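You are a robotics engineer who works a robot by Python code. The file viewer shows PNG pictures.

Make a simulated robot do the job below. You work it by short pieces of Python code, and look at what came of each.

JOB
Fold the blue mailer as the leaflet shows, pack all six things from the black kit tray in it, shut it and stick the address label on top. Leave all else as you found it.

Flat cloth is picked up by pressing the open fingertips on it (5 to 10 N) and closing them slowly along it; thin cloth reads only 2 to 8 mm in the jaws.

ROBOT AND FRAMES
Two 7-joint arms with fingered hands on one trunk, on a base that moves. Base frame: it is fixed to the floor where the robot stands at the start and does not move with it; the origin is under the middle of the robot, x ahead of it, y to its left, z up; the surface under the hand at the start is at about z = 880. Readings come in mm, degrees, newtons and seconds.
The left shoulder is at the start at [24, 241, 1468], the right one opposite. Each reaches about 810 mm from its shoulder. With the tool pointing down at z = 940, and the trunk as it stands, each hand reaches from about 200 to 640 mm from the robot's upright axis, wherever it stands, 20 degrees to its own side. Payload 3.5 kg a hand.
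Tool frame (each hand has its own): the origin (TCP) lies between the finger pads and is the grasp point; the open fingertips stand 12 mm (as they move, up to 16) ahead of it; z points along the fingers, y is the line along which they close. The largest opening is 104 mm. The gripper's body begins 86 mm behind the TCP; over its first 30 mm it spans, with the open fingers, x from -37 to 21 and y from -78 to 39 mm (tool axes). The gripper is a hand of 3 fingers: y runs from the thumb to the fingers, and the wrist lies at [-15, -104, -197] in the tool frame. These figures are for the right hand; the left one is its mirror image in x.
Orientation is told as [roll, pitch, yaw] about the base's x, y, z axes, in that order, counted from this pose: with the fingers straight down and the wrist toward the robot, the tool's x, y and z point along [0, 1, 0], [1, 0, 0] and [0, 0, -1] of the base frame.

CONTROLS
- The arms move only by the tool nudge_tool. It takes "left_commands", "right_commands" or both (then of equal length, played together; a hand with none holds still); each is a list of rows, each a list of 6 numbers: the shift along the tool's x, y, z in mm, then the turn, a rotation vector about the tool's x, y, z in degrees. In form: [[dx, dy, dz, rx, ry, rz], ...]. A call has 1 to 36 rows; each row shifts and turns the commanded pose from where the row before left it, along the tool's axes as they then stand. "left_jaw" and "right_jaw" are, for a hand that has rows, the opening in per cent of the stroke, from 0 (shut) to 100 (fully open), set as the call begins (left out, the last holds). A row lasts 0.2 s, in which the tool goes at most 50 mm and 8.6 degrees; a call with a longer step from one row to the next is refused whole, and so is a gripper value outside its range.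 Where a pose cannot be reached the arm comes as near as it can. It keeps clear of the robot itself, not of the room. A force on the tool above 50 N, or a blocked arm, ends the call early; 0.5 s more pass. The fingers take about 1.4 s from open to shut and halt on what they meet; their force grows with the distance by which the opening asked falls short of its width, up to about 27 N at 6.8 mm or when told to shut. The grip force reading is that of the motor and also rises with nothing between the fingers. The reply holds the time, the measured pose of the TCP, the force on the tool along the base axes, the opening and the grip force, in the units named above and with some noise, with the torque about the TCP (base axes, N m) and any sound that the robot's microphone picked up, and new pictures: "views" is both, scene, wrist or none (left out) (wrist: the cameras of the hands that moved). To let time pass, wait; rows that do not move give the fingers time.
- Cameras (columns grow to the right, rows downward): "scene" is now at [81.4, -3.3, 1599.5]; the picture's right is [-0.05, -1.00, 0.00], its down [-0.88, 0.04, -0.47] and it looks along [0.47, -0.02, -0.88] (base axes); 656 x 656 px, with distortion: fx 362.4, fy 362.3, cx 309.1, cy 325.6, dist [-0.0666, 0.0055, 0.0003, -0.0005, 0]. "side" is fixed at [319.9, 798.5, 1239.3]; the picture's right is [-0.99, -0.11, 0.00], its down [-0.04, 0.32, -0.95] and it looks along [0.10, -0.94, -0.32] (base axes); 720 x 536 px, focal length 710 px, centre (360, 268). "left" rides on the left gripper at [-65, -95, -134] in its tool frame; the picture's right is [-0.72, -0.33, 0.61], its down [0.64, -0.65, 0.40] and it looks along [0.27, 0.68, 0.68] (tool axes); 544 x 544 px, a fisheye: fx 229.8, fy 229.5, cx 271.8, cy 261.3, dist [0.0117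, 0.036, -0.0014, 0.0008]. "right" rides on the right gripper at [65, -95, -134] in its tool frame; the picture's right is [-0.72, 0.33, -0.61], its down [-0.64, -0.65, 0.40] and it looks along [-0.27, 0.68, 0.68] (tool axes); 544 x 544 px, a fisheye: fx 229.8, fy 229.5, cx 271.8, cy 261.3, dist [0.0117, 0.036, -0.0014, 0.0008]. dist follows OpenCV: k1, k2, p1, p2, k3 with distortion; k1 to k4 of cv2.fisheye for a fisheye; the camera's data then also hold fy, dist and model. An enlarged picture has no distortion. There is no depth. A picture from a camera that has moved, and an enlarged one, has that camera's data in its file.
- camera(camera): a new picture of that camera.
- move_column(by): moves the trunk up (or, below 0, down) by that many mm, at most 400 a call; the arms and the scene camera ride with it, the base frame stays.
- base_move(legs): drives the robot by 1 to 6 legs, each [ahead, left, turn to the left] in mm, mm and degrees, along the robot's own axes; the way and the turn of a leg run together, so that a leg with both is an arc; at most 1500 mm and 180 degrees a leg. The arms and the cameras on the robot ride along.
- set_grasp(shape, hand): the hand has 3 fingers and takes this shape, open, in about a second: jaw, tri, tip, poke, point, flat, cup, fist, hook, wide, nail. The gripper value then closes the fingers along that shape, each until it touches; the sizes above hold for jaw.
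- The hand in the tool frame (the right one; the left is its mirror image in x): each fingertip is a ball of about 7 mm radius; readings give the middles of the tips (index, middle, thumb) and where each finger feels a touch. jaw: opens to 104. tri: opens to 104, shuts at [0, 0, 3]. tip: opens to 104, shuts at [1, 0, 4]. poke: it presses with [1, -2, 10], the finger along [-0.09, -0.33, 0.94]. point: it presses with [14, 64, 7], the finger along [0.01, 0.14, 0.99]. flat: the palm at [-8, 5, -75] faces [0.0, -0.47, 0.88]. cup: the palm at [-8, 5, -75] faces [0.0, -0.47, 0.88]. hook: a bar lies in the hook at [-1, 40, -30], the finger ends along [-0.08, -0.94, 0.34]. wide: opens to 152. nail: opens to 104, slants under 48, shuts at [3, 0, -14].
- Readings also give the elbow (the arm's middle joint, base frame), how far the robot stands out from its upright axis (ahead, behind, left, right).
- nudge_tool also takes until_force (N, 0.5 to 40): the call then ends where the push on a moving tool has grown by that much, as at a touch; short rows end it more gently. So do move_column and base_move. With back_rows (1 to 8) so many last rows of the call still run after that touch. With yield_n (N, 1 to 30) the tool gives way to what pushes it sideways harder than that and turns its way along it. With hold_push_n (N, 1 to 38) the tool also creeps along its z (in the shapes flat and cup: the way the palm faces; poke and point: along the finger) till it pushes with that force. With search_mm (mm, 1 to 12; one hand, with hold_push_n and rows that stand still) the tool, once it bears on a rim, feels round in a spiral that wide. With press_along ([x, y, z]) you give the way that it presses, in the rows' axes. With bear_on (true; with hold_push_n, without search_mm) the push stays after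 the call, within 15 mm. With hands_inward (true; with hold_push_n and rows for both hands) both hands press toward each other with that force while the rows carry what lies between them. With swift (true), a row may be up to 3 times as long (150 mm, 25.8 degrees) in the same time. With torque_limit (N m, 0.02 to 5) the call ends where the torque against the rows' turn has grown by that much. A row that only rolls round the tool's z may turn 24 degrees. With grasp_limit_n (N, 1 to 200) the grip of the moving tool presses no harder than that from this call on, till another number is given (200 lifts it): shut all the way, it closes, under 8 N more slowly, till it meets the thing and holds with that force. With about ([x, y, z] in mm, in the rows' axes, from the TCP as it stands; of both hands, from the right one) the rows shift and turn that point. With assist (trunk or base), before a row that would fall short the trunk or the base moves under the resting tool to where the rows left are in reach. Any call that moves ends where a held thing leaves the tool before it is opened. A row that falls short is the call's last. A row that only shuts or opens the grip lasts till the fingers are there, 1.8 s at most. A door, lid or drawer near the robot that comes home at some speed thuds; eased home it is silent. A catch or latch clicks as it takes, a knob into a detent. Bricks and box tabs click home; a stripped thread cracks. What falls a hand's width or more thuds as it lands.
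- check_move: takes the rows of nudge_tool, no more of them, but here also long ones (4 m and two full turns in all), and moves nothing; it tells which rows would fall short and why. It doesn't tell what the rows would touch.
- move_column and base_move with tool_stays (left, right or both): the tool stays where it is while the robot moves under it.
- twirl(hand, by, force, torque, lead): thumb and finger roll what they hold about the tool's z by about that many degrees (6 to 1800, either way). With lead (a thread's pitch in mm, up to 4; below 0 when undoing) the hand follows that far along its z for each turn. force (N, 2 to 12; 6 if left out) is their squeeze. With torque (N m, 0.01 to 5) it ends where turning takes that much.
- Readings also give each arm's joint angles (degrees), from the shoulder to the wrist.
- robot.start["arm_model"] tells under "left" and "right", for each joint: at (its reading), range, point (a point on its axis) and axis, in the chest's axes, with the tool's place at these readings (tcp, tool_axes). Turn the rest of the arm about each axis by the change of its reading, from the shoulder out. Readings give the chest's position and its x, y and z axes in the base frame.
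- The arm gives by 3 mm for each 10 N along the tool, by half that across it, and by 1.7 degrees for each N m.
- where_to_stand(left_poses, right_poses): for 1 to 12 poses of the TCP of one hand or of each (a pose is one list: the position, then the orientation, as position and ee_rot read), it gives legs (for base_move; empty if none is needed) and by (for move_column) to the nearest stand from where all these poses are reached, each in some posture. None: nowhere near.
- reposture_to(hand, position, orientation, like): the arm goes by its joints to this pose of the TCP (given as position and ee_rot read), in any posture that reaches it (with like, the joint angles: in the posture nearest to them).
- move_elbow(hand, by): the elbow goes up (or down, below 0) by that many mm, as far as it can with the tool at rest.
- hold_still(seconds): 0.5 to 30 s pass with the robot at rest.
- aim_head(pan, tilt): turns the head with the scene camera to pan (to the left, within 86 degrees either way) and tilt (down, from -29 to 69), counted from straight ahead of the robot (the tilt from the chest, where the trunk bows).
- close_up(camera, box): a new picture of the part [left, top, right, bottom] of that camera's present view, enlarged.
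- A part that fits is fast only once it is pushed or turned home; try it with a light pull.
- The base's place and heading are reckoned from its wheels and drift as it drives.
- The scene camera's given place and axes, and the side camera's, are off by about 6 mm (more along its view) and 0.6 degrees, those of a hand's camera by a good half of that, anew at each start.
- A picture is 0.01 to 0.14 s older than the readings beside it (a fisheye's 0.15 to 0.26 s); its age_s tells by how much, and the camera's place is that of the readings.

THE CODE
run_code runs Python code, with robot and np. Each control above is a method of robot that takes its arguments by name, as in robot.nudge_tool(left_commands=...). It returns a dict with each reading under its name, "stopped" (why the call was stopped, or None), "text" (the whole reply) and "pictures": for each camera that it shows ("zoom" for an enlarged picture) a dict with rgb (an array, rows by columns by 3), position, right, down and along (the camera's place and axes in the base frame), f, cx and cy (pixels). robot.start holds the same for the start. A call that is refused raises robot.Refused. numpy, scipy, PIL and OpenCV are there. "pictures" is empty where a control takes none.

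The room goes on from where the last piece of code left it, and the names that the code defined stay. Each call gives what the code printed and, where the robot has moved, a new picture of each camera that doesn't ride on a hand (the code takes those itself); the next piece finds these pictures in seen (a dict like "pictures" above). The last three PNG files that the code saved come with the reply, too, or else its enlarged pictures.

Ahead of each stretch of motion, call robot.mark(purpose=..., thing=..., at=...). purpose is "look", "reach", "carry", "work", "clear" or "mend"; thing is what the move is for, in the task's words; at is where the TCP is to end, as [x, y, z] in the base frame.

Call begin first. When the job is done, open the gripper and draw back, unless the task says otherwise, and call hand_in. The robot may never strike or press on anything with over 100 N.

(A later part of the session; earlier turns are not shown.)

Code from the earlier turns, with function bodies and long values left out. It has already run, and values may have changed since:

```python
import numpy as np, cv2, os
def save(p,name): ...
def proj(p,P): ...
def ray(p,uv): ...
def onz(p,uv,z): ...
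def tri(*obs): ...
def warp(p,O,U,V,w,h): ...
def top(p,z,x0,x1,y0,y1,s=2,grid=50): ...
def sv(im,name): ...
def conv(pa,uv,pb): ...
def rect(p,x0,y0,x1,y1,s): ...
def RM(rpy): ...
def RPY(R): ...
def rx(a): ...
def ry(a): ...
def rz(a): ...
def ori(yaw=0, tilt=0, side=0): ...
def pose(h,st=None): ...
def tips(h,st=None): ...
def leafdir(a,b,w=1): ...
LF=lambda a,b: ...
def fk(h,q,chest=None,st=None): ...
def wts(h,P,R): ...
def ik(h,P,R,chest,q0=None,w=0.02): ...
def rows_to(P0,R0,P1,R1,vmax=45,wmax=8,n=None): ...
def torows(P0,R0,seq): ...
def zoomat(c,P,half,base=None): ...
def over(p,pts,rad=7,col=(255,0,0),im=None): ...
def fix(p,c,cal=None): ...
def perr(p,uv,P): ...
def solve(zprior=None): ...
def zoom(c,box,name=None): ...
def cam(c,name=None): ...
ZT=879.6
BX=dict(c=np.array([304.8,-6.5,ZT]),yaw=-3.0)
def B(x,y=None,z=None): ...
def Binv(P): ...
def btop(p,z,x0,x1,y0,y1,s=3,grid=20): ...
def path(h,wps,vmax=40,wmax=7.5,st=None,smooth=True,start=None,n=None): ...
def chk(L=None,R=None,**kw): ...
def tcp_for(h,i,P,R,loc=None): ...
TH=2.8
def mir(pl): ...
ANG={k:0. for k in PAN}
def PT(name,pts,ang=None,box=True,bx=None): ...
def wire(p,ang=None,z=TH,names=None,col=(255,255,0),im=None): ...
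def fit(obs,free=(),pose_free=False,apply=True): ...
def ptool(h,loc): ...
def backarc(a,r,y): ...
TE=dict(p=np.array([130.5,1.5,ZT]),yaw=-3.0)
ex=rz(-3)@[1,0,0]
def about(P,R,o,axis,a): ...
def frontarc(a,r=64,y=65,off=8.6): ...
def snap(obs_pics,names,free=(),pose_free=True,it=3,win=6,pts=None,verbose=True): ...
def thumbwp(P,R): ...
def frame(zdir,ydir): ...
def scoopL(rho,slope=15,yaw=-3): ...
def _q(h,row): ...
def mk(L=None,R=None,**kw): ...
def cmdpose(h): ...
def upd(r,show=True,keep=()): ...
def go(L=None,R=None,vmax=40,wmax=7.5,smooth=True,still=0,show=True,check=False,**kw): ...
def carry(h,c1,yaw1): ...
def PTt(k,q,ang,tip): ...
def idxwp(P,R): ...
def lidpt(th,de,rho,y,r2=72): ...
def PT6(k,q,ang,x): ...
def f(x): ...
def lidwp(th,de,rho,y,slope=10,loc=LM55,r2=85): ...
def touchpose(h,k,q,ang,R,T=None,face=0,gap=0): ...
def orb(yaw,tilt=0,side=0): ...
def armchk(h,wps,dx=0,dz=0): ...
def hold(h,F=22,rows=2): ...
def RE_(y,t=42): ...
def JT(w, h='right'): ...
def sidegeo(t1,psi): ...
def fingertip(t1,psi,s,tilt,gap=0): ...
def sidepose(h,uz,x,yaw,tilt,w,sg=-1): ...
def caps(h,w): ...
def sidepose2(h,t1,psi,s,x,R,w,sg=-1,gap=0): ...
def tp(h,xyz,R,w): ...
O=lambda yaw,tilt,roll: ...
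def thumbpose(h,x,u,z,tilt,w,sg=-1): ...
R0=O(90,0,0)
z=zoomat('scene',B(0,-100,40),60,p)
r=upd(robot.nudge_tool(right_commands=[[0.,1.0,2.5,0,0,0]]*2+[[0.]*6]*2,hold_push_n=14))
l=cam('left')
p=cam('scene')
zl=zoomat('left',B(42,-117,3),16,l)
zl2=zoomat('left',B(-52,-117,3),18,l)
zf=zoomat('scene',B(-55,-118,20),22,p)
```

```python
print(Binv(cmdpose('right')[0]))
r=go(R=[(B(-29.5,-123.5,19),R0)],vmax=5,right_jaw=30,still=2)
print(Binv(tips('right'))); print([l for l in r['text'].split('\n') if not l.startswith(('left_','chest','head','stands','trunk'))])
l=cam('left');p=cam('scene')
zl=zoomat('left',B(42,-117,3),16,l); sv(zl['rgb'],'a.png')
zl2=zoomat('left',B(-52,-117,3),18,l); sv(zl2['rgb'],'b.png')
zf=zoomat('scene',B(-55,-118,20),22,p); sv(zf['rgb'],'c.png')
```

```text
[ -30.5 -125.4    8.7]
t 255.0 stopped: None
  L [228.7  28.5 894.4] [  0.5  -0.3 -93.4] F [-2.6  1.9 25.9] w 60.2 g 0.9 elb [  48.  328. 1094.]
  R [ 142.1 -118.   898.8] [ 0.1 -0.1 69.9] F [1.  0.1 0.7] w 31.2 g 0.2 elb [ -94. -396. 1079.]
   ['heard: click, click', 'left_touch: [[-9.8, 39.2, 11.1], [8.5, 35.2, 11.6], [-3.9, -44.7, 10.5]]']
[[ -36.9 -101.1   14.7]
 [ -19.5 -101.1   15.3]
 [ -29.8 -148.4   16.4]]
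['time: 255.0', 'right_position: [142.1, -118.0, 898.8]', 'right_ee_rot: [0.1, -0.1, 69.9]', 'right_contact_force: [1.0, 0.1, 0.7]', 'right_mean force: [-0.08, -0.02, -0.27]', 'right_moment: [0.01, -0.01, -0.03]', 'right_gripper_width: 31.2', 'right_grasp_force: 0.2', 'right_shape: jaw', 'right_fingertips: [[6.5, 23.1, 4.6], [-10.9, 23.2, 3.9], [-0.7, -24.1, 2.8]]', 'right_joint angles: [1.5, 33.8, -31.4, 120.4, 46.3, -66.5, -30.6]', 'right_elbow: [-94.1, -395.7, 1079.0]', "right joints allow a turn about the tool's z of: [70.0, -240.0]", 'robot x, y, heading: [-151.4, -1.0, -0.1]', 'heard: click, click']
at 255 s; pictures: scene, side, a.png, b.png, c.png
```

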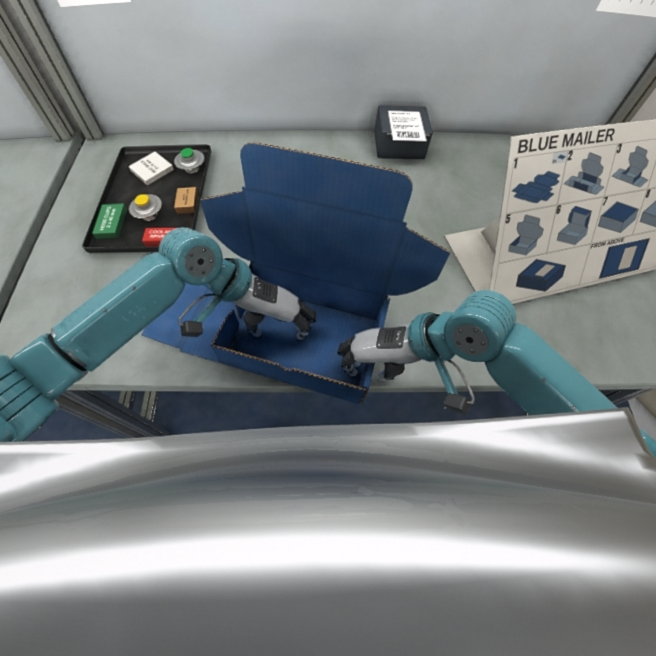

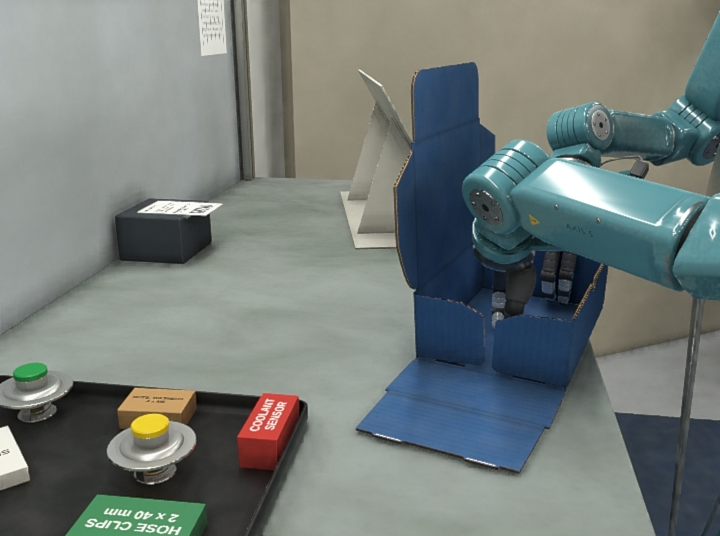

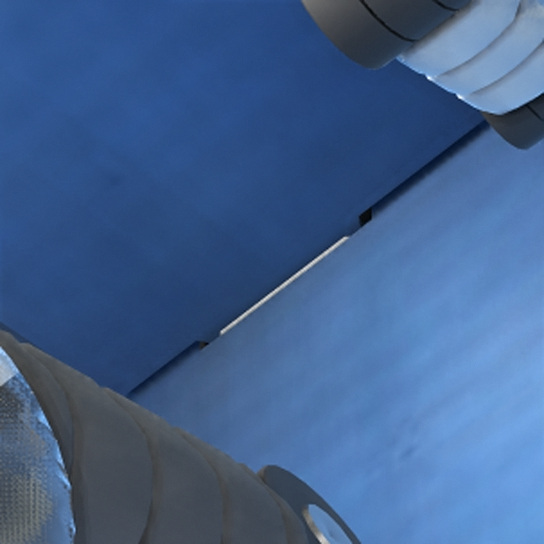

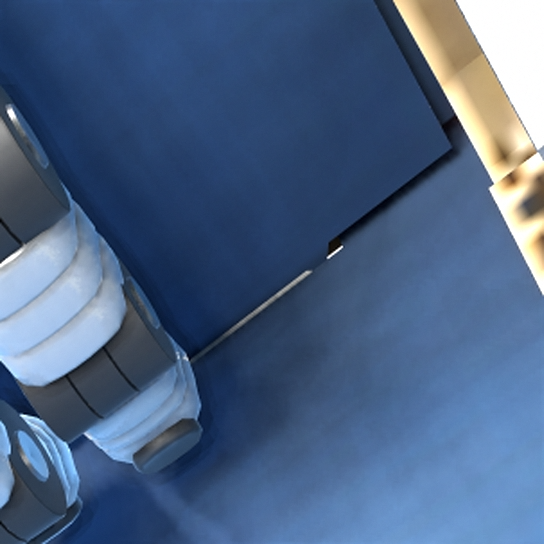

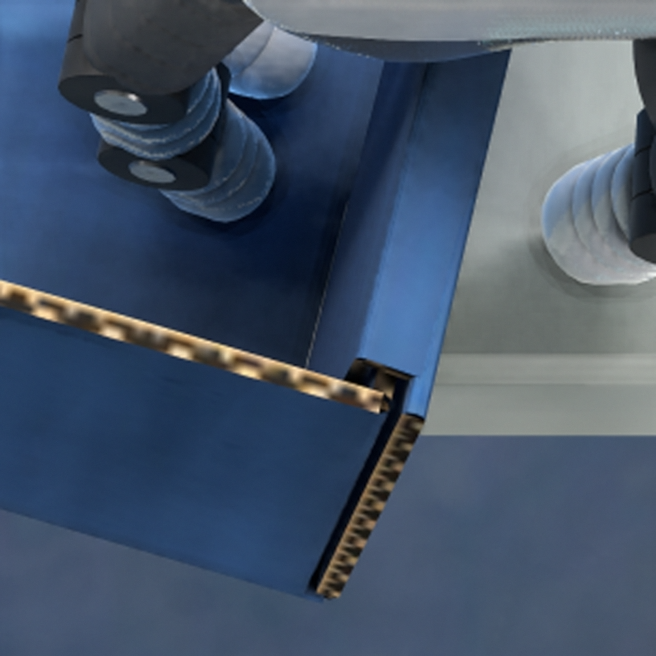

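```python
ANG.update(outR=90,stR=90,inR=90,efR=90,ebR=90,back=86,front=89)
p=cam('scene'); z=zoomat('scene',B(20,0,60),170,p); s=cam('side'); zs=zoomat('side',B(0,0,120),170,s)
snap([z,zs],['outL','inL','lid','tuck','wingL','wingR'],free=['back','lid'])
sv(wire(z),'a.png')
BX0=dict(BX)
c1=np.array([213.,-10,ZT]); y1=15.
def Bn(v,c=c1,y=y1): return c+rz(y)@np.array(v,float)
PL,RL=pose('left')
L1=[(PL+[0,0,40],RL),(PL+[-12,18,100],RL),(np.array([170,125,1012.]),ori(-88,14))]
R1=[(B(-30,-122,20),O(90,0,0))]
robot.mark(purpose='clear',thing='floor of the mailer',at=L1[-1][0].tolist())
go(L=L1,R=R1,vmax=40,right_jaw=0,check=True)
print(Binv(tips('right')))
```

```text
snap 81 {'back': 91.6, 'lid': -5.6} [215.4 -14.4 879.6] -19.23 med res 0.43
t 257.6 stopped: None
  L [ 170.5  128.4 1009.5] [  0.  -14.1 -88. ] F [-0.5  0.6 -0.2] w 61.3 g 0.1 elb [ -35.  454. 1137.]
  R [ 147.3 -119.5  900.2] [ 0.2  0.  70.8] F [0.1 0.6 1.2] w 2.7 g 27.1 elb [ -92. -397. 1077.]
   ['right_touch: [[5.0, 4.1, 3.0], [-10.9, 3.9, 2.4], [0.1, -4.5, 3.0]]']
[[ -36.  -114.4   16.6]
 [ -18.6 -112.7   18.4]
 [ -29.1 -131.8   17.8]]
at 258 s; pictures: scene, side, a.png
```

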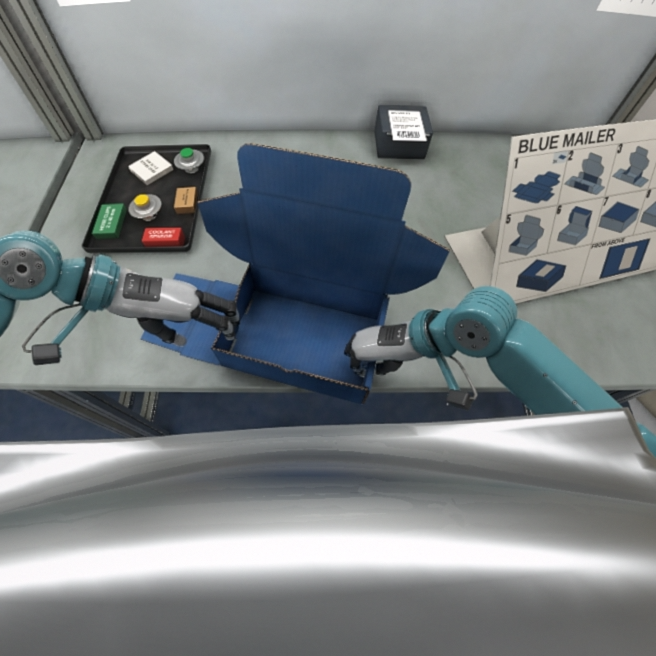

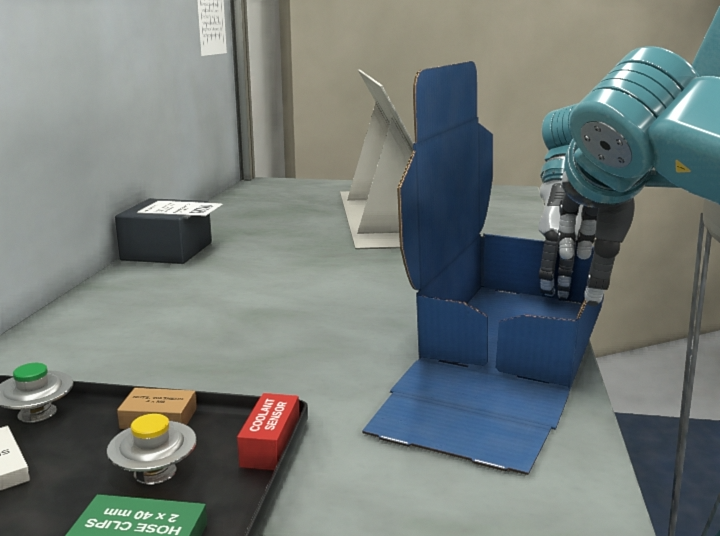

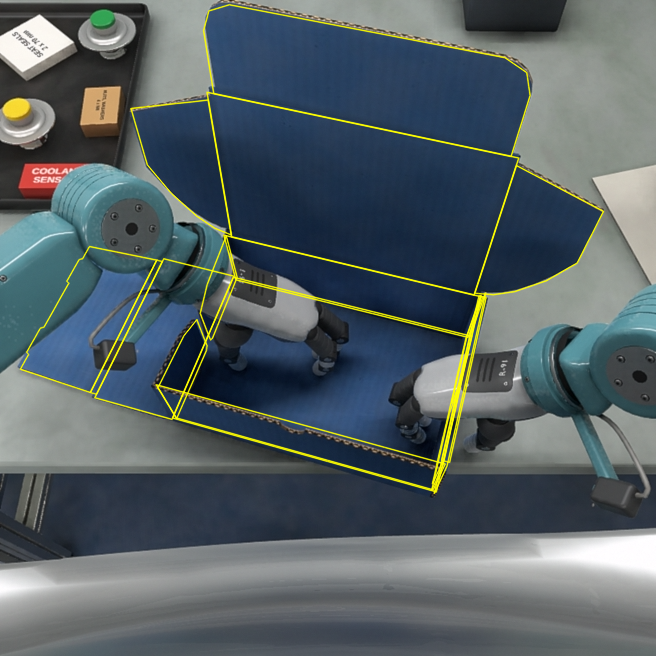

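```python
BX.update(c=np.array([217.,-13.5,ZT]),yaw=-19.3); ANG.update(back=86.5,lid=0)
Rw=[carry('right',BX['c']+(c1-BX['c'])*t,BX['yaw']+(y1-BX['yaw'])*t) for t in (.25,.5,.75,1)]
BX.update(c=c1.copy(),yaw=y1)
L2=[tp('left',(-45,255,100),O(-84,44,-8),62),tp('left',(-48,300,66),O(-85,58,-20),62)]
armchk('right',Rw); armchk('left',L2)
robot.mark(purpose='carry',thing='blue mailer',at=Rw[-1][0].tolist())
go(L=L2,R=Rw,vmax=25,wmax=5,check=True,left_jaw=62)
p=cam('scene'); z=zoomat('scene',B(20,40,60),170,p); s=cam('side'); zs=zoomat('side',B(0,0,120),190,s)
sv(wire(z),'a.png'); sv(wire(zs),'b.png')
```

```text
[ 163. -128.  900.] [  8.  35. -32. 114.  57. -69. -42.] 0.0 elb [ -66. -401. 1084.]
   [ 179. -134.  900.] [ 14.  34. -34. 108.  64. -73. -53.] 0.0 elb [ -40. -398. 1088.]
   [ 197. -137.  900.] [ 20.  32. -36. 101.  69. -78. -63.] 0.0 elb [ -13. -389. 1092.]
   [ 215. -137.  900.] [ 26.  30. -38.  93.  72. -83. -72.] 0.0 elb [  15. -375. 1098.]
   [ 86. 249. 956.] [-33.  24.  22. 106. 116. -76. -93.] 0.0 elb [-249.  373. 1101.]
   [ 67. 282. 918.] [ -27.   21.   24.   81.  127.  -88. -100.] 0.0 elb [-230.  357. 1083.]
t 261.2 stopped: None
  L [ 68.8 283.3 917.7] [-28.5 -53.1 -35.7] F [ 0.1 -0.9  0. ] w 62.7 g 0.2 elb [-229.  408. 1112.]
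  R [ 215.2 -137.6  900.8] [  0.1  -0.1 105.1] F [ 0.6 -0.4 -0.1] w 2.9 g 26.4 elb [  18. -380. 1101.]
   ['right_touch: [[6.0, 5.0, 4.2], [-11.8, 2.4, 3.2], [0.5, -5.7, 3.4]]']
at 261 s; pictures: scene, side, a.png, b.png
```

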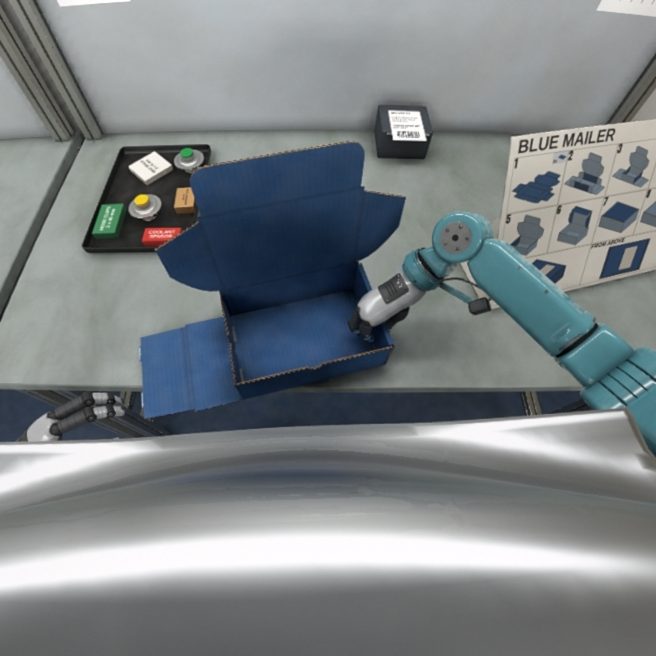

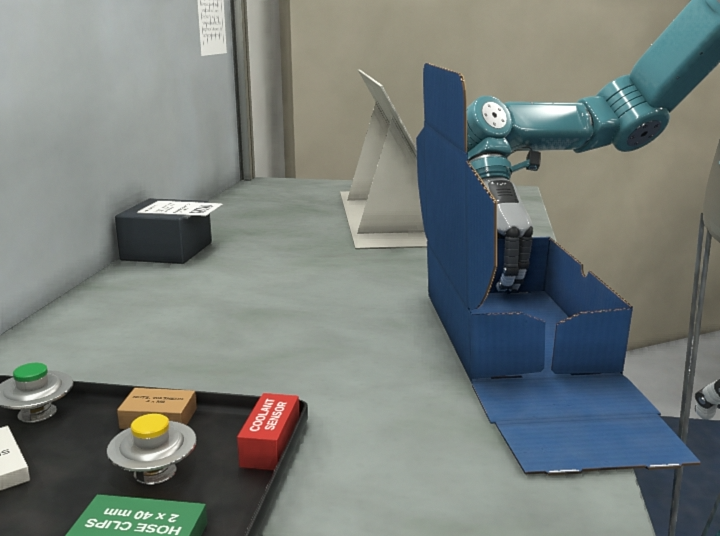

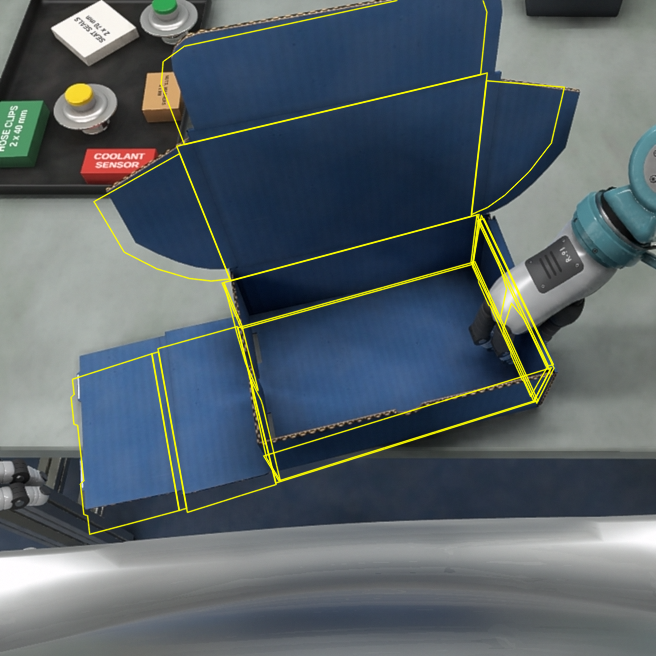

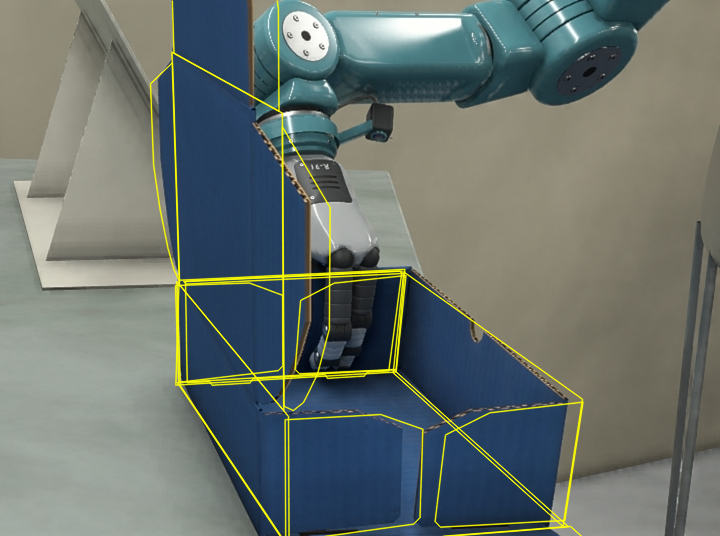

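```python
obs=[(z,(80,355),'inL',(75.4,285.3,TH)),(z,(86,509),'inL',(-75.4,285.3,TH)),(z,(165,331),'outL',(82.7,203.3,TH)),(z,(261,442),'front',(-158.3,122,1.4)),(z,(579,90),'wingR',(287.3,-182.6,1.4)),(z,(106,191),'wingL',(287.3,182.6,1.4)),(zs,(566,402),'front',(-158.3,122,1.4)),(s,(526,472),'inL',(75.4,285.3,TH)),(s,(699,462),'inL',(-75.4,285.3,TH))]
fit(obs,free=['back','front'],pose_free=True)
snap([z,zs,s],['outL','inL','lid','tuck','wingL','wingR','front'],free=['back','front'],win=4)
sv(wire(z),'a.png'); sv(wire(zs),'b.png')
for y in (125,203,265,288): print(y, [x for x in np.arange(-120,60,1.) if (B(x,y,0)-TE['p'])@ex>0][0])
print(Binv(tips('right')),Binv(tips('left')))
```

```text
{'back': 89.0, 'front': 87.6} [221.4 -12.8 879.6] 12.17 res [1.8 1.8 1.  1.1 1.6 1.7 1.8 1.9 0.7]
snap 178 {'back': 86.9, 'front': 88.3} [217.4 -12.1 879.6] 11.55 med res 0.37
125 -57.0
203 -37.0
265 -21.0
288 -15.0
[[ -32.9 -114.6   17.1]
 [ -16.4 -113.6   18.5]
 [ -27.4 -132.7   18.5]] [[ -75.5  296.6   68. ]
 [ -59.7  301.7   63.8]
 [-102.7  334.2    4.4]]
at 261 s; pictures: a.png, b.png
```

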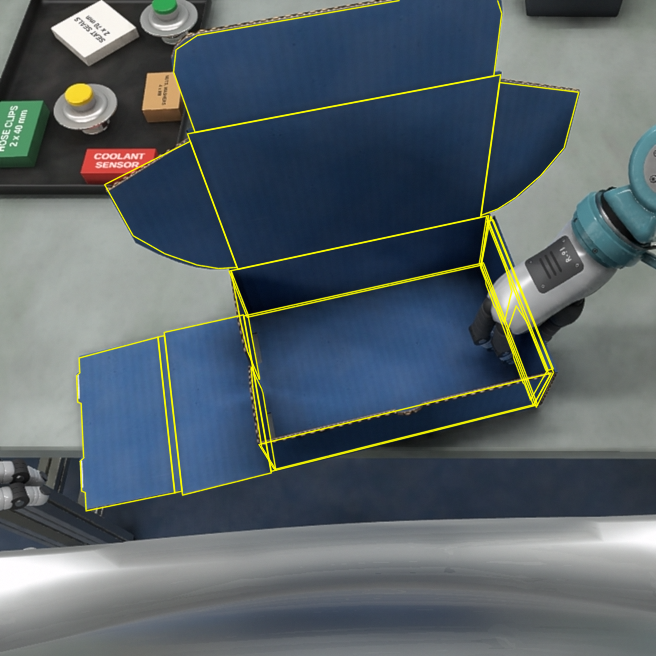

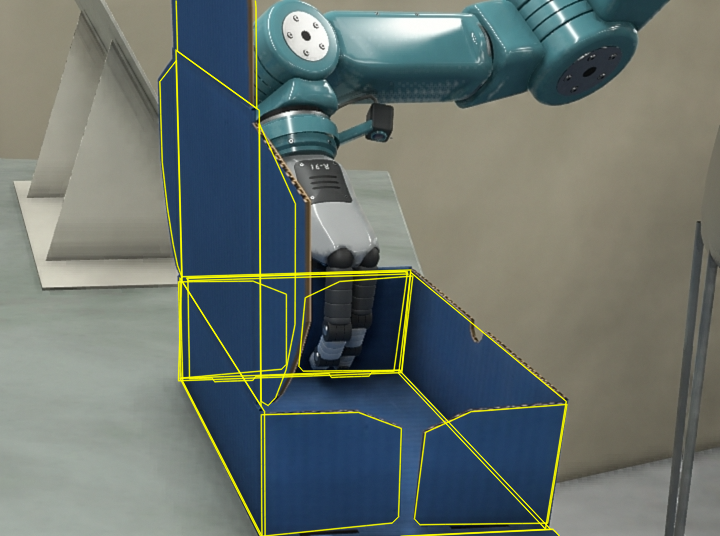

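```python
ANG.update(wingL=5)
plan=[(0,0,54,66,88,30,-51),(12,11,54,65,88,28,-51),(25,23,54,62,88,24,-50),(43,24,54,57,88,17,-47),(59,27,54,52,89,11,-44),(75,30,54,47,90,5,-41),(88,32,54,42,90,0,-39)]
LA=[sidepose2('left',t1,psi,s_,x,O(-yaw,tilt,-ro),62,sg=1) for t1,psi,s_,tilt,yaw,ro,x in plan]
plan2=[(89,46,56,38,-38),(89,62,57,34,-37)]
LB=[sidepose2('left',t1,psi,s_,x,O(-90,tilt,0),64,sg=1) for t1,psi,s_,tilt,x in plan2]
APL=[tp('left',(-57,307,38),O(-86,62,-24),62),tp('left',(-53,309,4),O(-88,66,-30),62),tp('left',(-51,297,-30),O(-88,66,-30),62),tp('left',(-51,276,-35),O(-88,66,-30),62)]
RH=O(84,0,0)
Rw=[(B(-27,-123,50),O(92,0,0)),(B(-26,-120,96),O(90,0,0)),(B(-23,-92,110),O(88,0,0)),(B(-20,-58,100),O(85,0,0)),(B(-18,-48,60),RH),(B(-18,-48,21),RH)]
armchk('left',APL+LA+LB); armchk('right',Rw)
chk(L=APL+LA+LB,vmax=30)
robot.mark(purpose='reach',thing='left side wall and floor of the mailer',at=APL[-1][0].tolist())
upd(robot.nudge_tool(right_commands=[[0.]*6],right_jaw=60))
go(L=APL,R=Rw,vmax=32,check=True)
robot.mark(purpose='work',thing='floor of the mailer (hold it down)',at=B(-18,-48,15).tolist())
hold('right',24)
l=cam('left'); sv(over(l,tips('left'),im=wire(l,names=['efL','ebL','outL','inL','front'])),'b.png'); print(Binv(tips('left')))
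p=cam('scene'); z=zoomat('scene',B(20,60,60),150,p); sv(wire(z),'a.png')
```

```text
[ 78. 290. 890.] [ -19.   32.    4.   63.  143.  -89. -110.] 0.0 elb [-183.  402. 1091.]
   [ 79. 290. 856.] [  -8.   29.   -0.   42.  141.  -98. -112.] 0.0 elb [-135.  386. 1072.]
   [ 84. 279. 822.] [   8.   25.   -6.   11.  136. -108. -124.] 3.6 elb [ -59.  366. 1067.]
   [ 88. 259. 817.] [   9.   23.   -7.   11.  135. -107. -125.] 1.6 elb [ -56.  356. 1063.]
   [ 90. 246. 819.] [   3.   23.   -5.   23.  137. -102. -121.] 0.0 elb [ -83.  354. 1058.]
   [ 91. 250. 873.] [ -15.   27.    1.   60.  141.  -88. -109.] 0.0 elb [-167.  378. 1073.]
   [ 97. 234. 921.] [ -23.   30.    4.   81.  139.  -78. -103.] 0.0 elb [-202.  391. 1090.]
   [110. 210. 957.] [ -26.   32.    4.   96.  134.  -70. -100.] 0.0 elb [-209.  403. 1100.]
   [123. 179. 981.] [-23.  35.   1. 105. 128. -63. -95.] 0.0 elb [-196.  415. 1104.]
   [138. 143. 993.] [-17.  37.  -5. 111. 119. -59. -89.] 0.0 elb [-168.  420. 1100.]
   [149. 114. 994.] [-10.  38. -12. 114. 109. -56. -82.] 0.0 elb [-139.  419. 1094.]
   [153. 100. 990.] [ -7.  38. -16. 116. 102. -53. -75.] 0.0 elb [-128.  419. 1093.]
   [156.  89. 981.] [ -4.  37. -20. 117.  94. -52. -69.] 0.0 elb [-116.  415. 1090.]
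   [ 216. -138.  930.] [ 28.  32. -38.  98.  74. -83. -66.] 0.0 elb [  20. -387. 1107.]
   [ 216. -135.  976.] [ 30.  33. -36. 105.  76. -87. -58.] 0.0 elb [  28. -393. 1117.]
   [ 213. -107.  990.] [ 32.  30. -37. 107.  73. -87. -51.] 0.0 elb [  37. -379. 1113.]
   [209. -73. 980.] [ 31.  26. -40. 107.  68. -85. -46.] 0.0 elb [  38. -358. 1102.]
   [209. -63. 940.] [ 28.  24. -42. 102.  64. -80. -49.] 0.0 elb [  28. -349. 1092.]
   [209. -63. 901.] [ 26.  23. -44.  97.  63. -75. -55.] 0.0 elb [  19. -343. 1084.]
17 rows; left hand would fall short: row 4 (row 4: the arm is stretched; short by 8.0 mm and 0.0 degrees; another posture of the arm reaches the last pose; with assist the robot looks for a place from which the rows are in reach)
left fingertips at the last pose, as now bent (base frame): [[157.0, 54.0, 1000.0], [174.0, 58.0, 1000.0], [150.0, 120.0, 956.0]]
t 262.9 stopped: None
  L [ 68.7 283.3 917.7] [-28.3 -52.9 -35.8] F [ 0.9  0.4 -0.4] w 62.7 g 0.1 elb [-229.  408. 1112.]
  R [ 215.1 -137.6  901. ] [  0.1  -0.1 105.1] F [0.2 0.5 0. ] w 60.8 g 0.1 elb [  18. -380. 1101.]
Traceback (most recent call last):
  File "code111", line 13, in <module>
    go(L=APL,R=Rw,vmax=32,check=True)
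    ~~^^^^^^^^^^^^^^^^^^^^^^^^^^^^^^^
  File "code42", line 16, in go
    if 'every row is in reach' not in t: raise RuntimeError(t)
                                         ^^^^^^^^^^^^^^^^^^^^^
RuntimeError: left hand would fall short: row 7 (row 7: the arm is stretched; short by 6.0 mm and 0.0 degrees; the last pose is in reach with the trunk moved by -50.0 mm; with assist the robot looks for a place from which the rows are in reach)
left fingertips at the last pose, as now bent (base frame): [[106.0, 243.0, 848.0], [120.0, 250.0, 841.0], [66.0, 265.0, 784.0]]
right fingertips at the last pose, as now bent (base frame): [[200.0, -25.0, 897.0], [217.0, -24.0, 897.0], [213.0, -101.0, 898.0]]
at 263 s; pictures: scene, side
```

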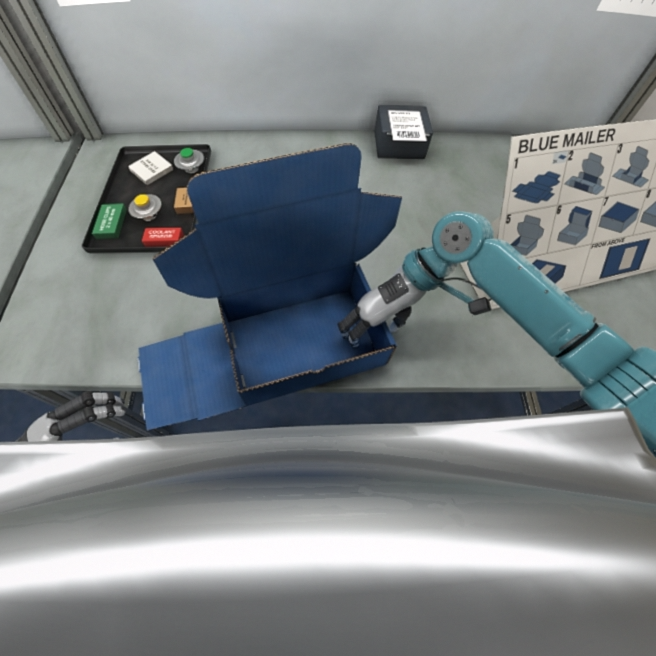

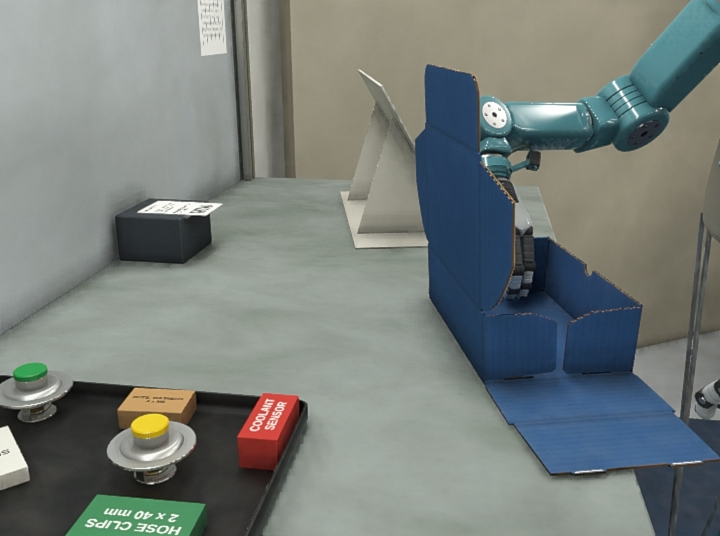

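```python
p=cam('scene'); z=zoomat('scene',B(20,40,60),170,p); s=cam('side'); zs=zoomat('side',B(0,0,120),190,s)
fit([(s,(549,474),'inL',(75.4,285.3,TH)),(p,(139,348),'inL',(75.4,285.3,TH)),(p,(147,428),'inL',(-75.4,285.3,TH)),(p,(402,197),'wingR',(287.3,-182.6,1.4)),(s,(641,306),'front',(-158.3,122,1.4))],pose_free=True)
snap([z,zs,s],['outL','inL','lid','tuck','wingL','wingR','front'],free=['back','front','wingL'],win=4)
sv(wire(z),'a.png')
for y in (125,203,265,288): print(y, [x for x in np.arange(-120,60,1.) if (B(x,y,0)-TE['p'])@ex>0][0])
print(Binv(tips('right')),Binv(tips('left')))
plan=[(0,0,54,64,85,36,-50),(12,11,54,63,85,33,-50),(25,23,54,61,86,27,-49),(43,24,54,57,87,19,-46),(59,27,54,52,89,12,-43),(75,30,54,47,90,5,-41),(88,32,54,42,90,0,-39)]
LA=[sidepose2('left',t1,psi,s_,x,O(-yaw,tilt,-ro),62,sg=1) for t1,psi,s_,tilt,yaw,ro,x in plan]
LB=[sidepose2('left',t1,psi,s_,x,O(-90,tilt,0),64,sg=1) for t1,psi,s_,tilt,x in plan2]
Rl=O(-85,64,-36)
APL=[tp('left',(-52,307,38),O(-85,61,-27),62),tp('left',(-51,309,4),Rl,62),tp('left',(-50,297,-29),Rl,62),tp('left',(-50,276,-34),Rl,62)]
for P,R in APL+LA[:2]: print(Binv(P+JT(62,'left')@R.T).round().tolist())
RH=O(84,0,0)
Rw=[(B(-27,-123,50),O(90,0,0)),(B(-26,-120,96),O(89,0,0)),(B(-23,-92,110),O(88,0,0)),(B(-20,-58,100),O(85,0,0)),(B(-18,-48,60),RH),(B(-18,-48,21),RH)]
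chk(L=APL+LA+LB,vmax=30); chk(L=APL,R=Rw,vmax=32)
```

```text
{} [211.6 -13.3 879.6] 13.87 res [1.4 1.2 1.7 0.4 0.5]
snap 231 {'back': 86.7, 'front': 89.0, 'wingL': 6.8} [210.7 -13.  879.6] 14.07 med res 0.25
125 -46.0
203 -22.0
265 -3.0
288 4.0
[[ -32.4  -83.2   17. ]
 [ -15.9  -84.1   17.4]
 [ -25.4 -160.4   18.6]] [[-55.6 298.8  67.9]
 [-39.6 303.2  63.7]
 [-81.3 337.8   4.5]]
[[-59.0, 304.0, 42.0], [-45.0, 310.0, 34.0], [-93.0, 338.0, -22.0]]
[[-57.0, 306.0, 9.0], [-45.0, 312.0, -1.0], [-101.0, 333.0, -51.0]]
[[-56.0, 294.0, -24.0], [-44.0, 300.0, -34.0], [-100.0, 321.0, -84.0]]
[[-56.0, 273.0, -29.0], [-44.0, 279.0, -39.0], [-100.0, 300.0, -89.0]]
[[-56.0, 261.0, -31.0], [-44.0, 267.0, -40.0], [-100.0, 287.0, -91.0]]
[[-57.0, 263.0, 24.0], [-43.0, 269.0, 15.0], [-97.0, 292.0, -38.0]]
17 rows; every row is in reach
left fingertips at the last pose, as now bent (base frame): [[148.0, 50.0, 999.0], [164.0, 54.0, 999.0], [137.0, 116.0, 956.0]]
9 rows; every row is in reach
left fingertips at the last pose, as now bent (base frame): [[90.0, 237.0, 850.0], [102.0, 246.0, 841.0], [41.0, 252.0, 790.0]]
right fingertips at the last pose, as now bent (base frame): [[193.0, -27.0, 897.0], [210.0, -25.0, 897.0], [210.0, -103.0, 898.0]]
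at 263 s; pictures: scene, side, a.png
```

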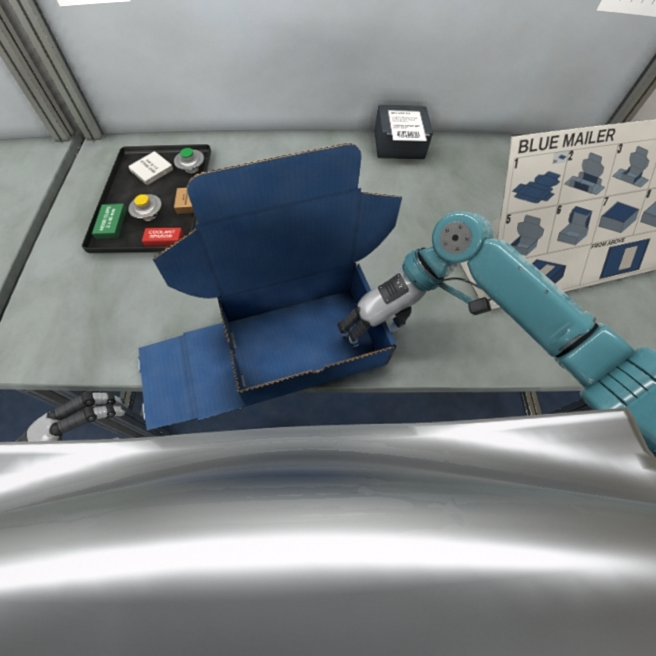

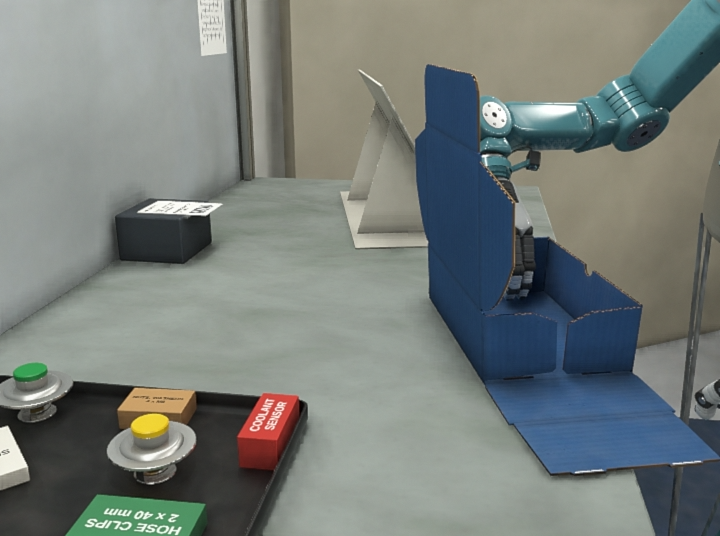

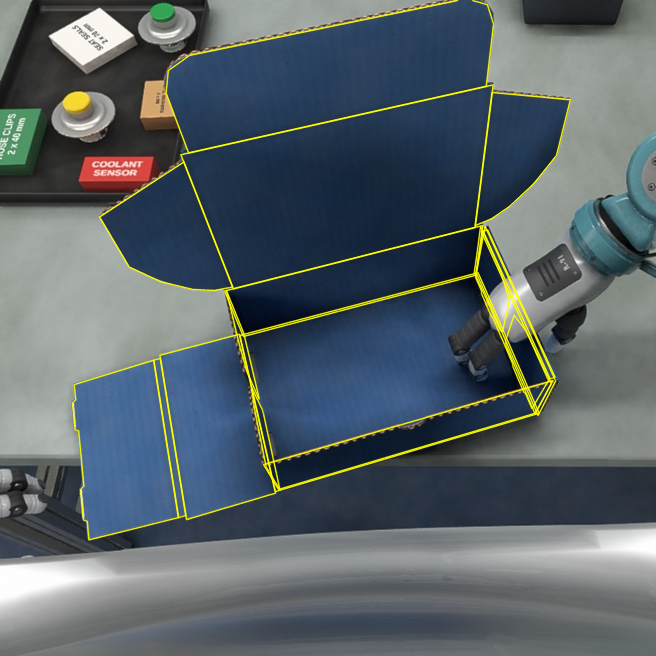

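```python
robot.mark(purpose='reach',thing='left side wall and floor of the mailer',at=APL[-1][0].tolist())
go(L=APL,R=Rw,vmax=32,check=True)
robot.mark(purpose='work',thing='floor of the mailer (hold it down)',at=B(-18,-48,15).tolist())
hold('right',24)
l=cam('left'); sv(over(l,tips('left'),im=wire(l,names=['efL','ebL','outL','inL','front'])),'b.png'); print(Binv(tips('left')))
p=cam('scene'); z=zoomat('scene',B(20,60,60),150,p); sv(wire(z),'a.png')
```

```text
t 265.2 stopped: None
  L [ 66.7 248.2 819.9] [-50.2 -46.4 -12.1] F [-0.2  0.1 -0.2] w 62.7 g 0.1 elb [-170.  347. 1058.]
  R [203.3 -63.3 900.5] [ 0.  -0.1 98.3] F [-0.7  1.5  0.4] w 60.8 g 0.1 elb [  20. -345. 1085.]
t 266.7 stopped: None
  L [ 65.6 248.5 819.8] [-50.2 -46.6 -12. ] F [0.  0.3 0.3] w 62.7 g 0.0 elb [-170.  347. 1058.]
  R [204.6 -61.4 895.4] [-0.3 -0.1 98.2] F [-3.5 -2.8 23.2] w 62.8 g 0.0 elb [  22. -339. 1084.]
[[10.0, 40.3, 11.0], [-7.5, 36.3, 11.5], [3.7, -45.1, 10.9]] [[-19.3  -6.3  11.3]
 [ -2.7 -10.6  13. ]
 [-21.4 -85.6  12.1]]
[[ -57.6  271.4  -30.9]
 [ -43.7  276.8  -39.3]
 [-101.9  298.2  -90.2]]
at 267 s; pictures: scene, side, b.png, a.png
```

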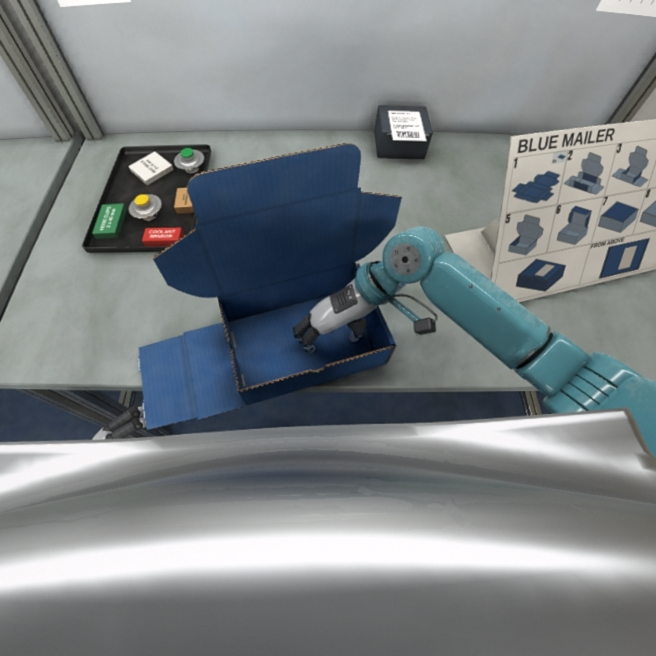

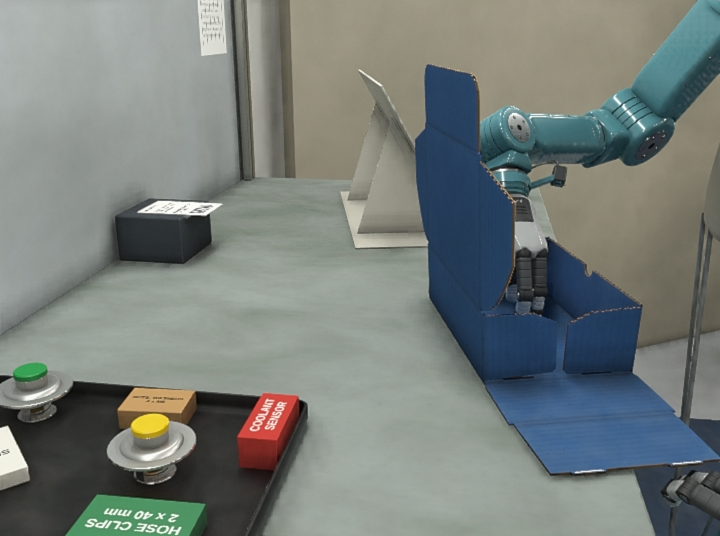

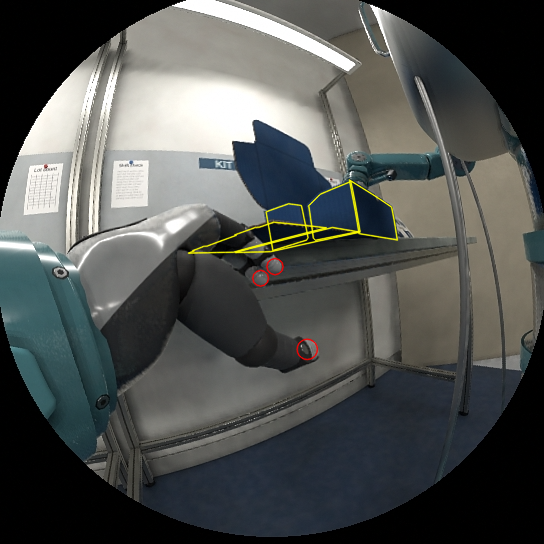

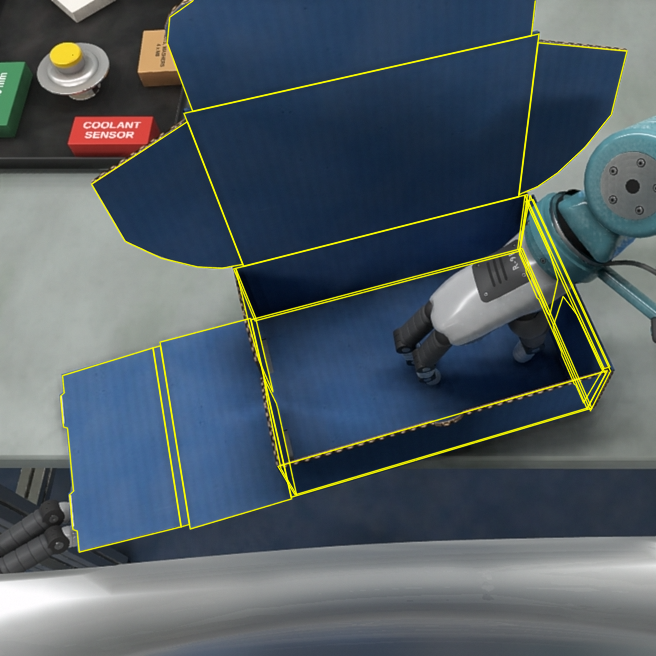

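```python
robot.mark(purpose='work',thing='left side wall of the mailer',at=LB[-1][0].tolist())
go(L=LA+LB,vmax=17,wmax=5.5,check=True)
ANG.update(outL=88,stL=32,inL=32)
l=cam('left'); sv(over(l,tips('left'),im=wire(l,names=['efL','ebL','outL','inL','front'])),'b.png'); print(Binv(tips('left')))
p=cam('scene'); z=zoomat('scene',B(0,80,60),100,p); sv(wire(z),'a.png')
```

```text
t 271.4 stopped: None
  L [143.7  85.4 979.2] [  0.3 -34.1 -76.2] F [-0.2  1.2  1.7] w 64.2 g 0.1 elb [-136.  411. 1086.]
  R [205.6 -61.4 894.9] [-0.3 -0.1 98. ] F [-1.2 -1.7 22.6] w 61.2 g 0.3 elb [  22. -339. 1084.]
   ['left_touch: [-, [7.7, 37.4, 12.7], -]', 'right_touch: [[9.7, 42.0, 11.1], [-7.2, 36.7, 11.0], [4.8, -43.6, 10.2]]']
[[-46.4  76.5 119.2]
 [-29.6  77.8 117.4]
 [-41.1 143.3  74.5]]
at 271 s; pictures: scene, side, b.png, a.png
```

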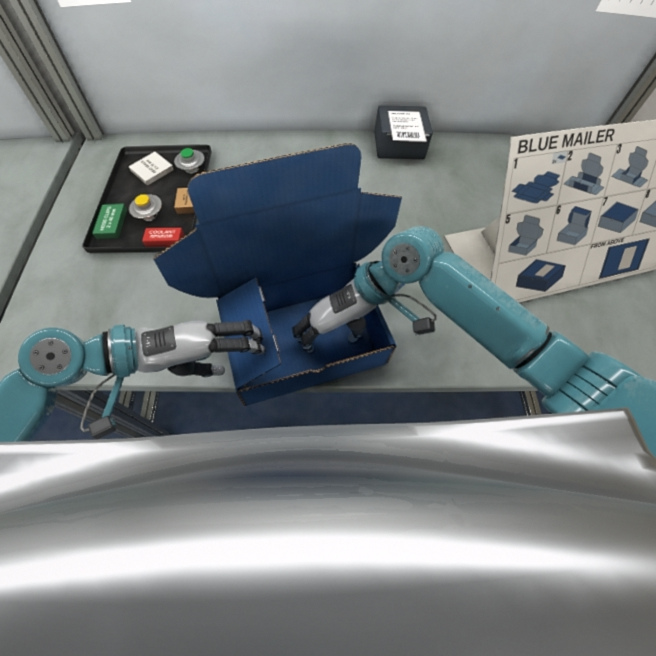

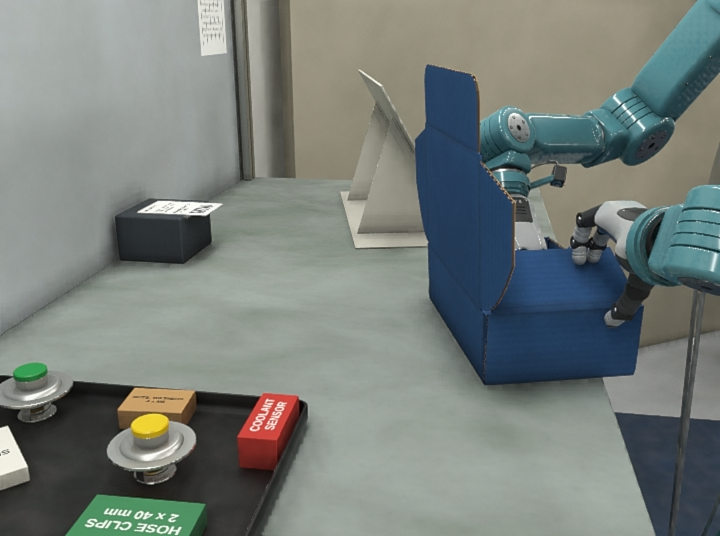

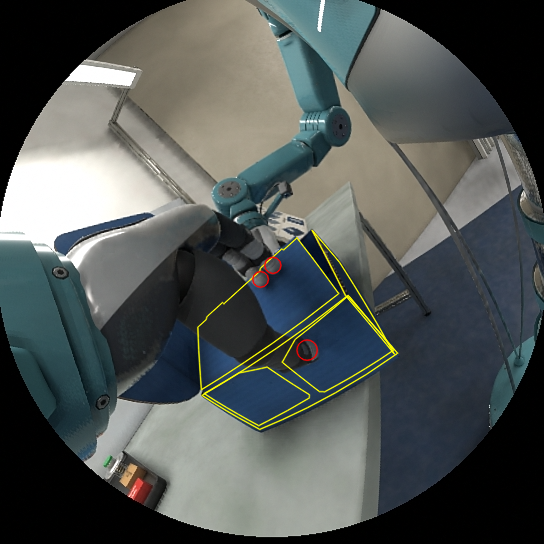

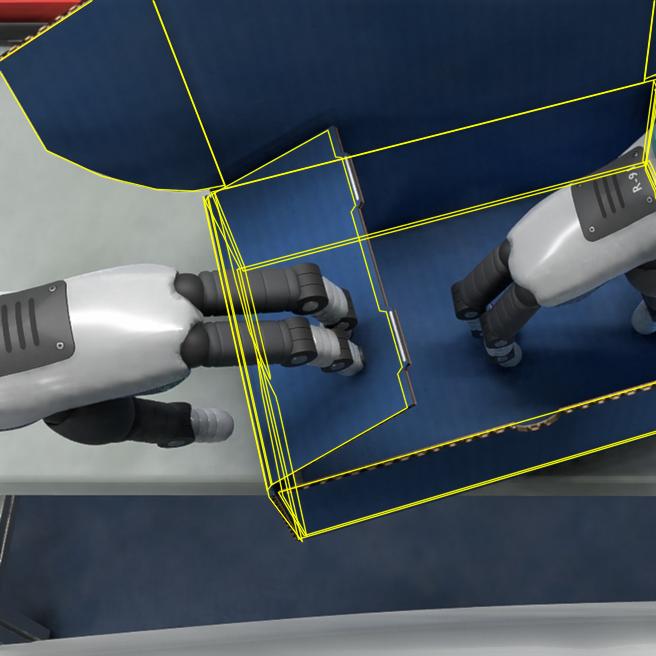

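```python
tL=lambda x,u,z_,t,w: thumbpose('left',x,u,z_,t,w,sg=1)
LC=[tL(-38,138,68,30,52),tL(-37,137,59,24,52),tL(-36,138,51,15,52),tL(-35,140,45,7,52)]
LD=[tL(-33,139,36,2,36),tL(-31,140,26,0,36),tL(-30,141,17.5,0,36)]
R0L=O(-90,0,0)
robot.mark(purpose='work',thing='left inner wall of the mailer',at=B(-30,123,20).tolist())
go(L=LC,vmax=12,wmax=5.5,left_jaw=50,check=True); print(Binv(tips('left')))
go(L=LD,vmax=9,wmax=5,left_jaw=34); print(Binv(tips('left')))
r=go(L=[(B(-30,124,20),R0L)],vmax=2.2,left_jaw=0,grasp_limit_n=200,still=4); print(Binv(tips('left')))
ANG.update(outL=90,stL=90,inL=90,efL=90,ebL=90)
rr=cam('right'); zr=zoomat('right',B(0,118,20),60,rr); sv(zr['rgb'],'b.png')
p=cam('scene'); z=zoomat('scene',B(0,100,40),60,p); sv(z['rgb'],'a.png')
```

```text
t 273.4 stopped: None
  L [149.4  80.  932.7] [  0.   -7.2 -76.1] F [ 1.  -1.2  2. ] w 53.2 g 0.0 elb [ -77.  386. 1074.]
  R [205.7 -61.3 894.8] [-0.3 -0.1 98. ] F [-0.8 -1.  22.7] w 61.4 g 0.6 elb [  24. -343. 1086.]
   ['left_touch: [[-6.0, 29.3, 8.5], [12.6, 31.8, 11.0], -]', 'right_touch: [[9.9, 42.0, 11.0], [-8.3, 37.4, 11.2], [5.0, -43.6, 10.7]]']
[[-42.9  71.1  53. ]
 [-25.7  70.1  53.1]
 [-36.1 139.9  45.4]]
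t 274.9 stopped: None
  L [153.1  89.9 901.1] [  0.   -0.1 -76. ] F [ 0.2 -1.9  1.2] w 40.0 g 5.1 elb [ -66.  377. 1069.]
  R [205.7 -61.3 894.8] [-0.3 -0.1 98. ] F [-1.6 -1.  23.2] w 61.4 g 0.5 elb [  24. -343. 1086.]
   ['left_touch: [[-6.2, 23.0, 5.8], [10.9, 22.6, 5.8], -]', 'right_touch: [[10.4, 41.9, 11.0], [-7.8, 37.3, 10.9], [5.0, -42.4, 10.9]]']
[[-36.5  86.3  17.6]
 [-20.9  84.5  17.5]
 [-29.9 135.8  19.3]]
t 277.3 stopped: None
  L [150.7  99.6 899.1] [ -0.1  -0.1 -76. ] F [ 1.  -1.5 -0.2] w 25.1 g 23.6 elb [ -70.  384. 1073.]
  R [205.6 -60.9 894.8] [-0.3 -0.1 98. ] F [-1.6 -1.  23.1] w 61.6 g 0.4 elb [  24. -343. 1086.]
   ['left_touch: [[-6.2, 13.9, 3.6], [10.8, 15.0, 4.1], [0.2, -5.9, 2.1]]', 'right_touch: [[9.2, 42.9, 11.3], [-8.0, 38.2, 10.6], [5.0, -42.5, 11.6]]']
[[-36.9 105.   16.5]
 [-19.9 103.7  15.9]
 [-30.9 134.5  19.3]]
at 278 s; pictures: scene, side, b.png, a.png
```

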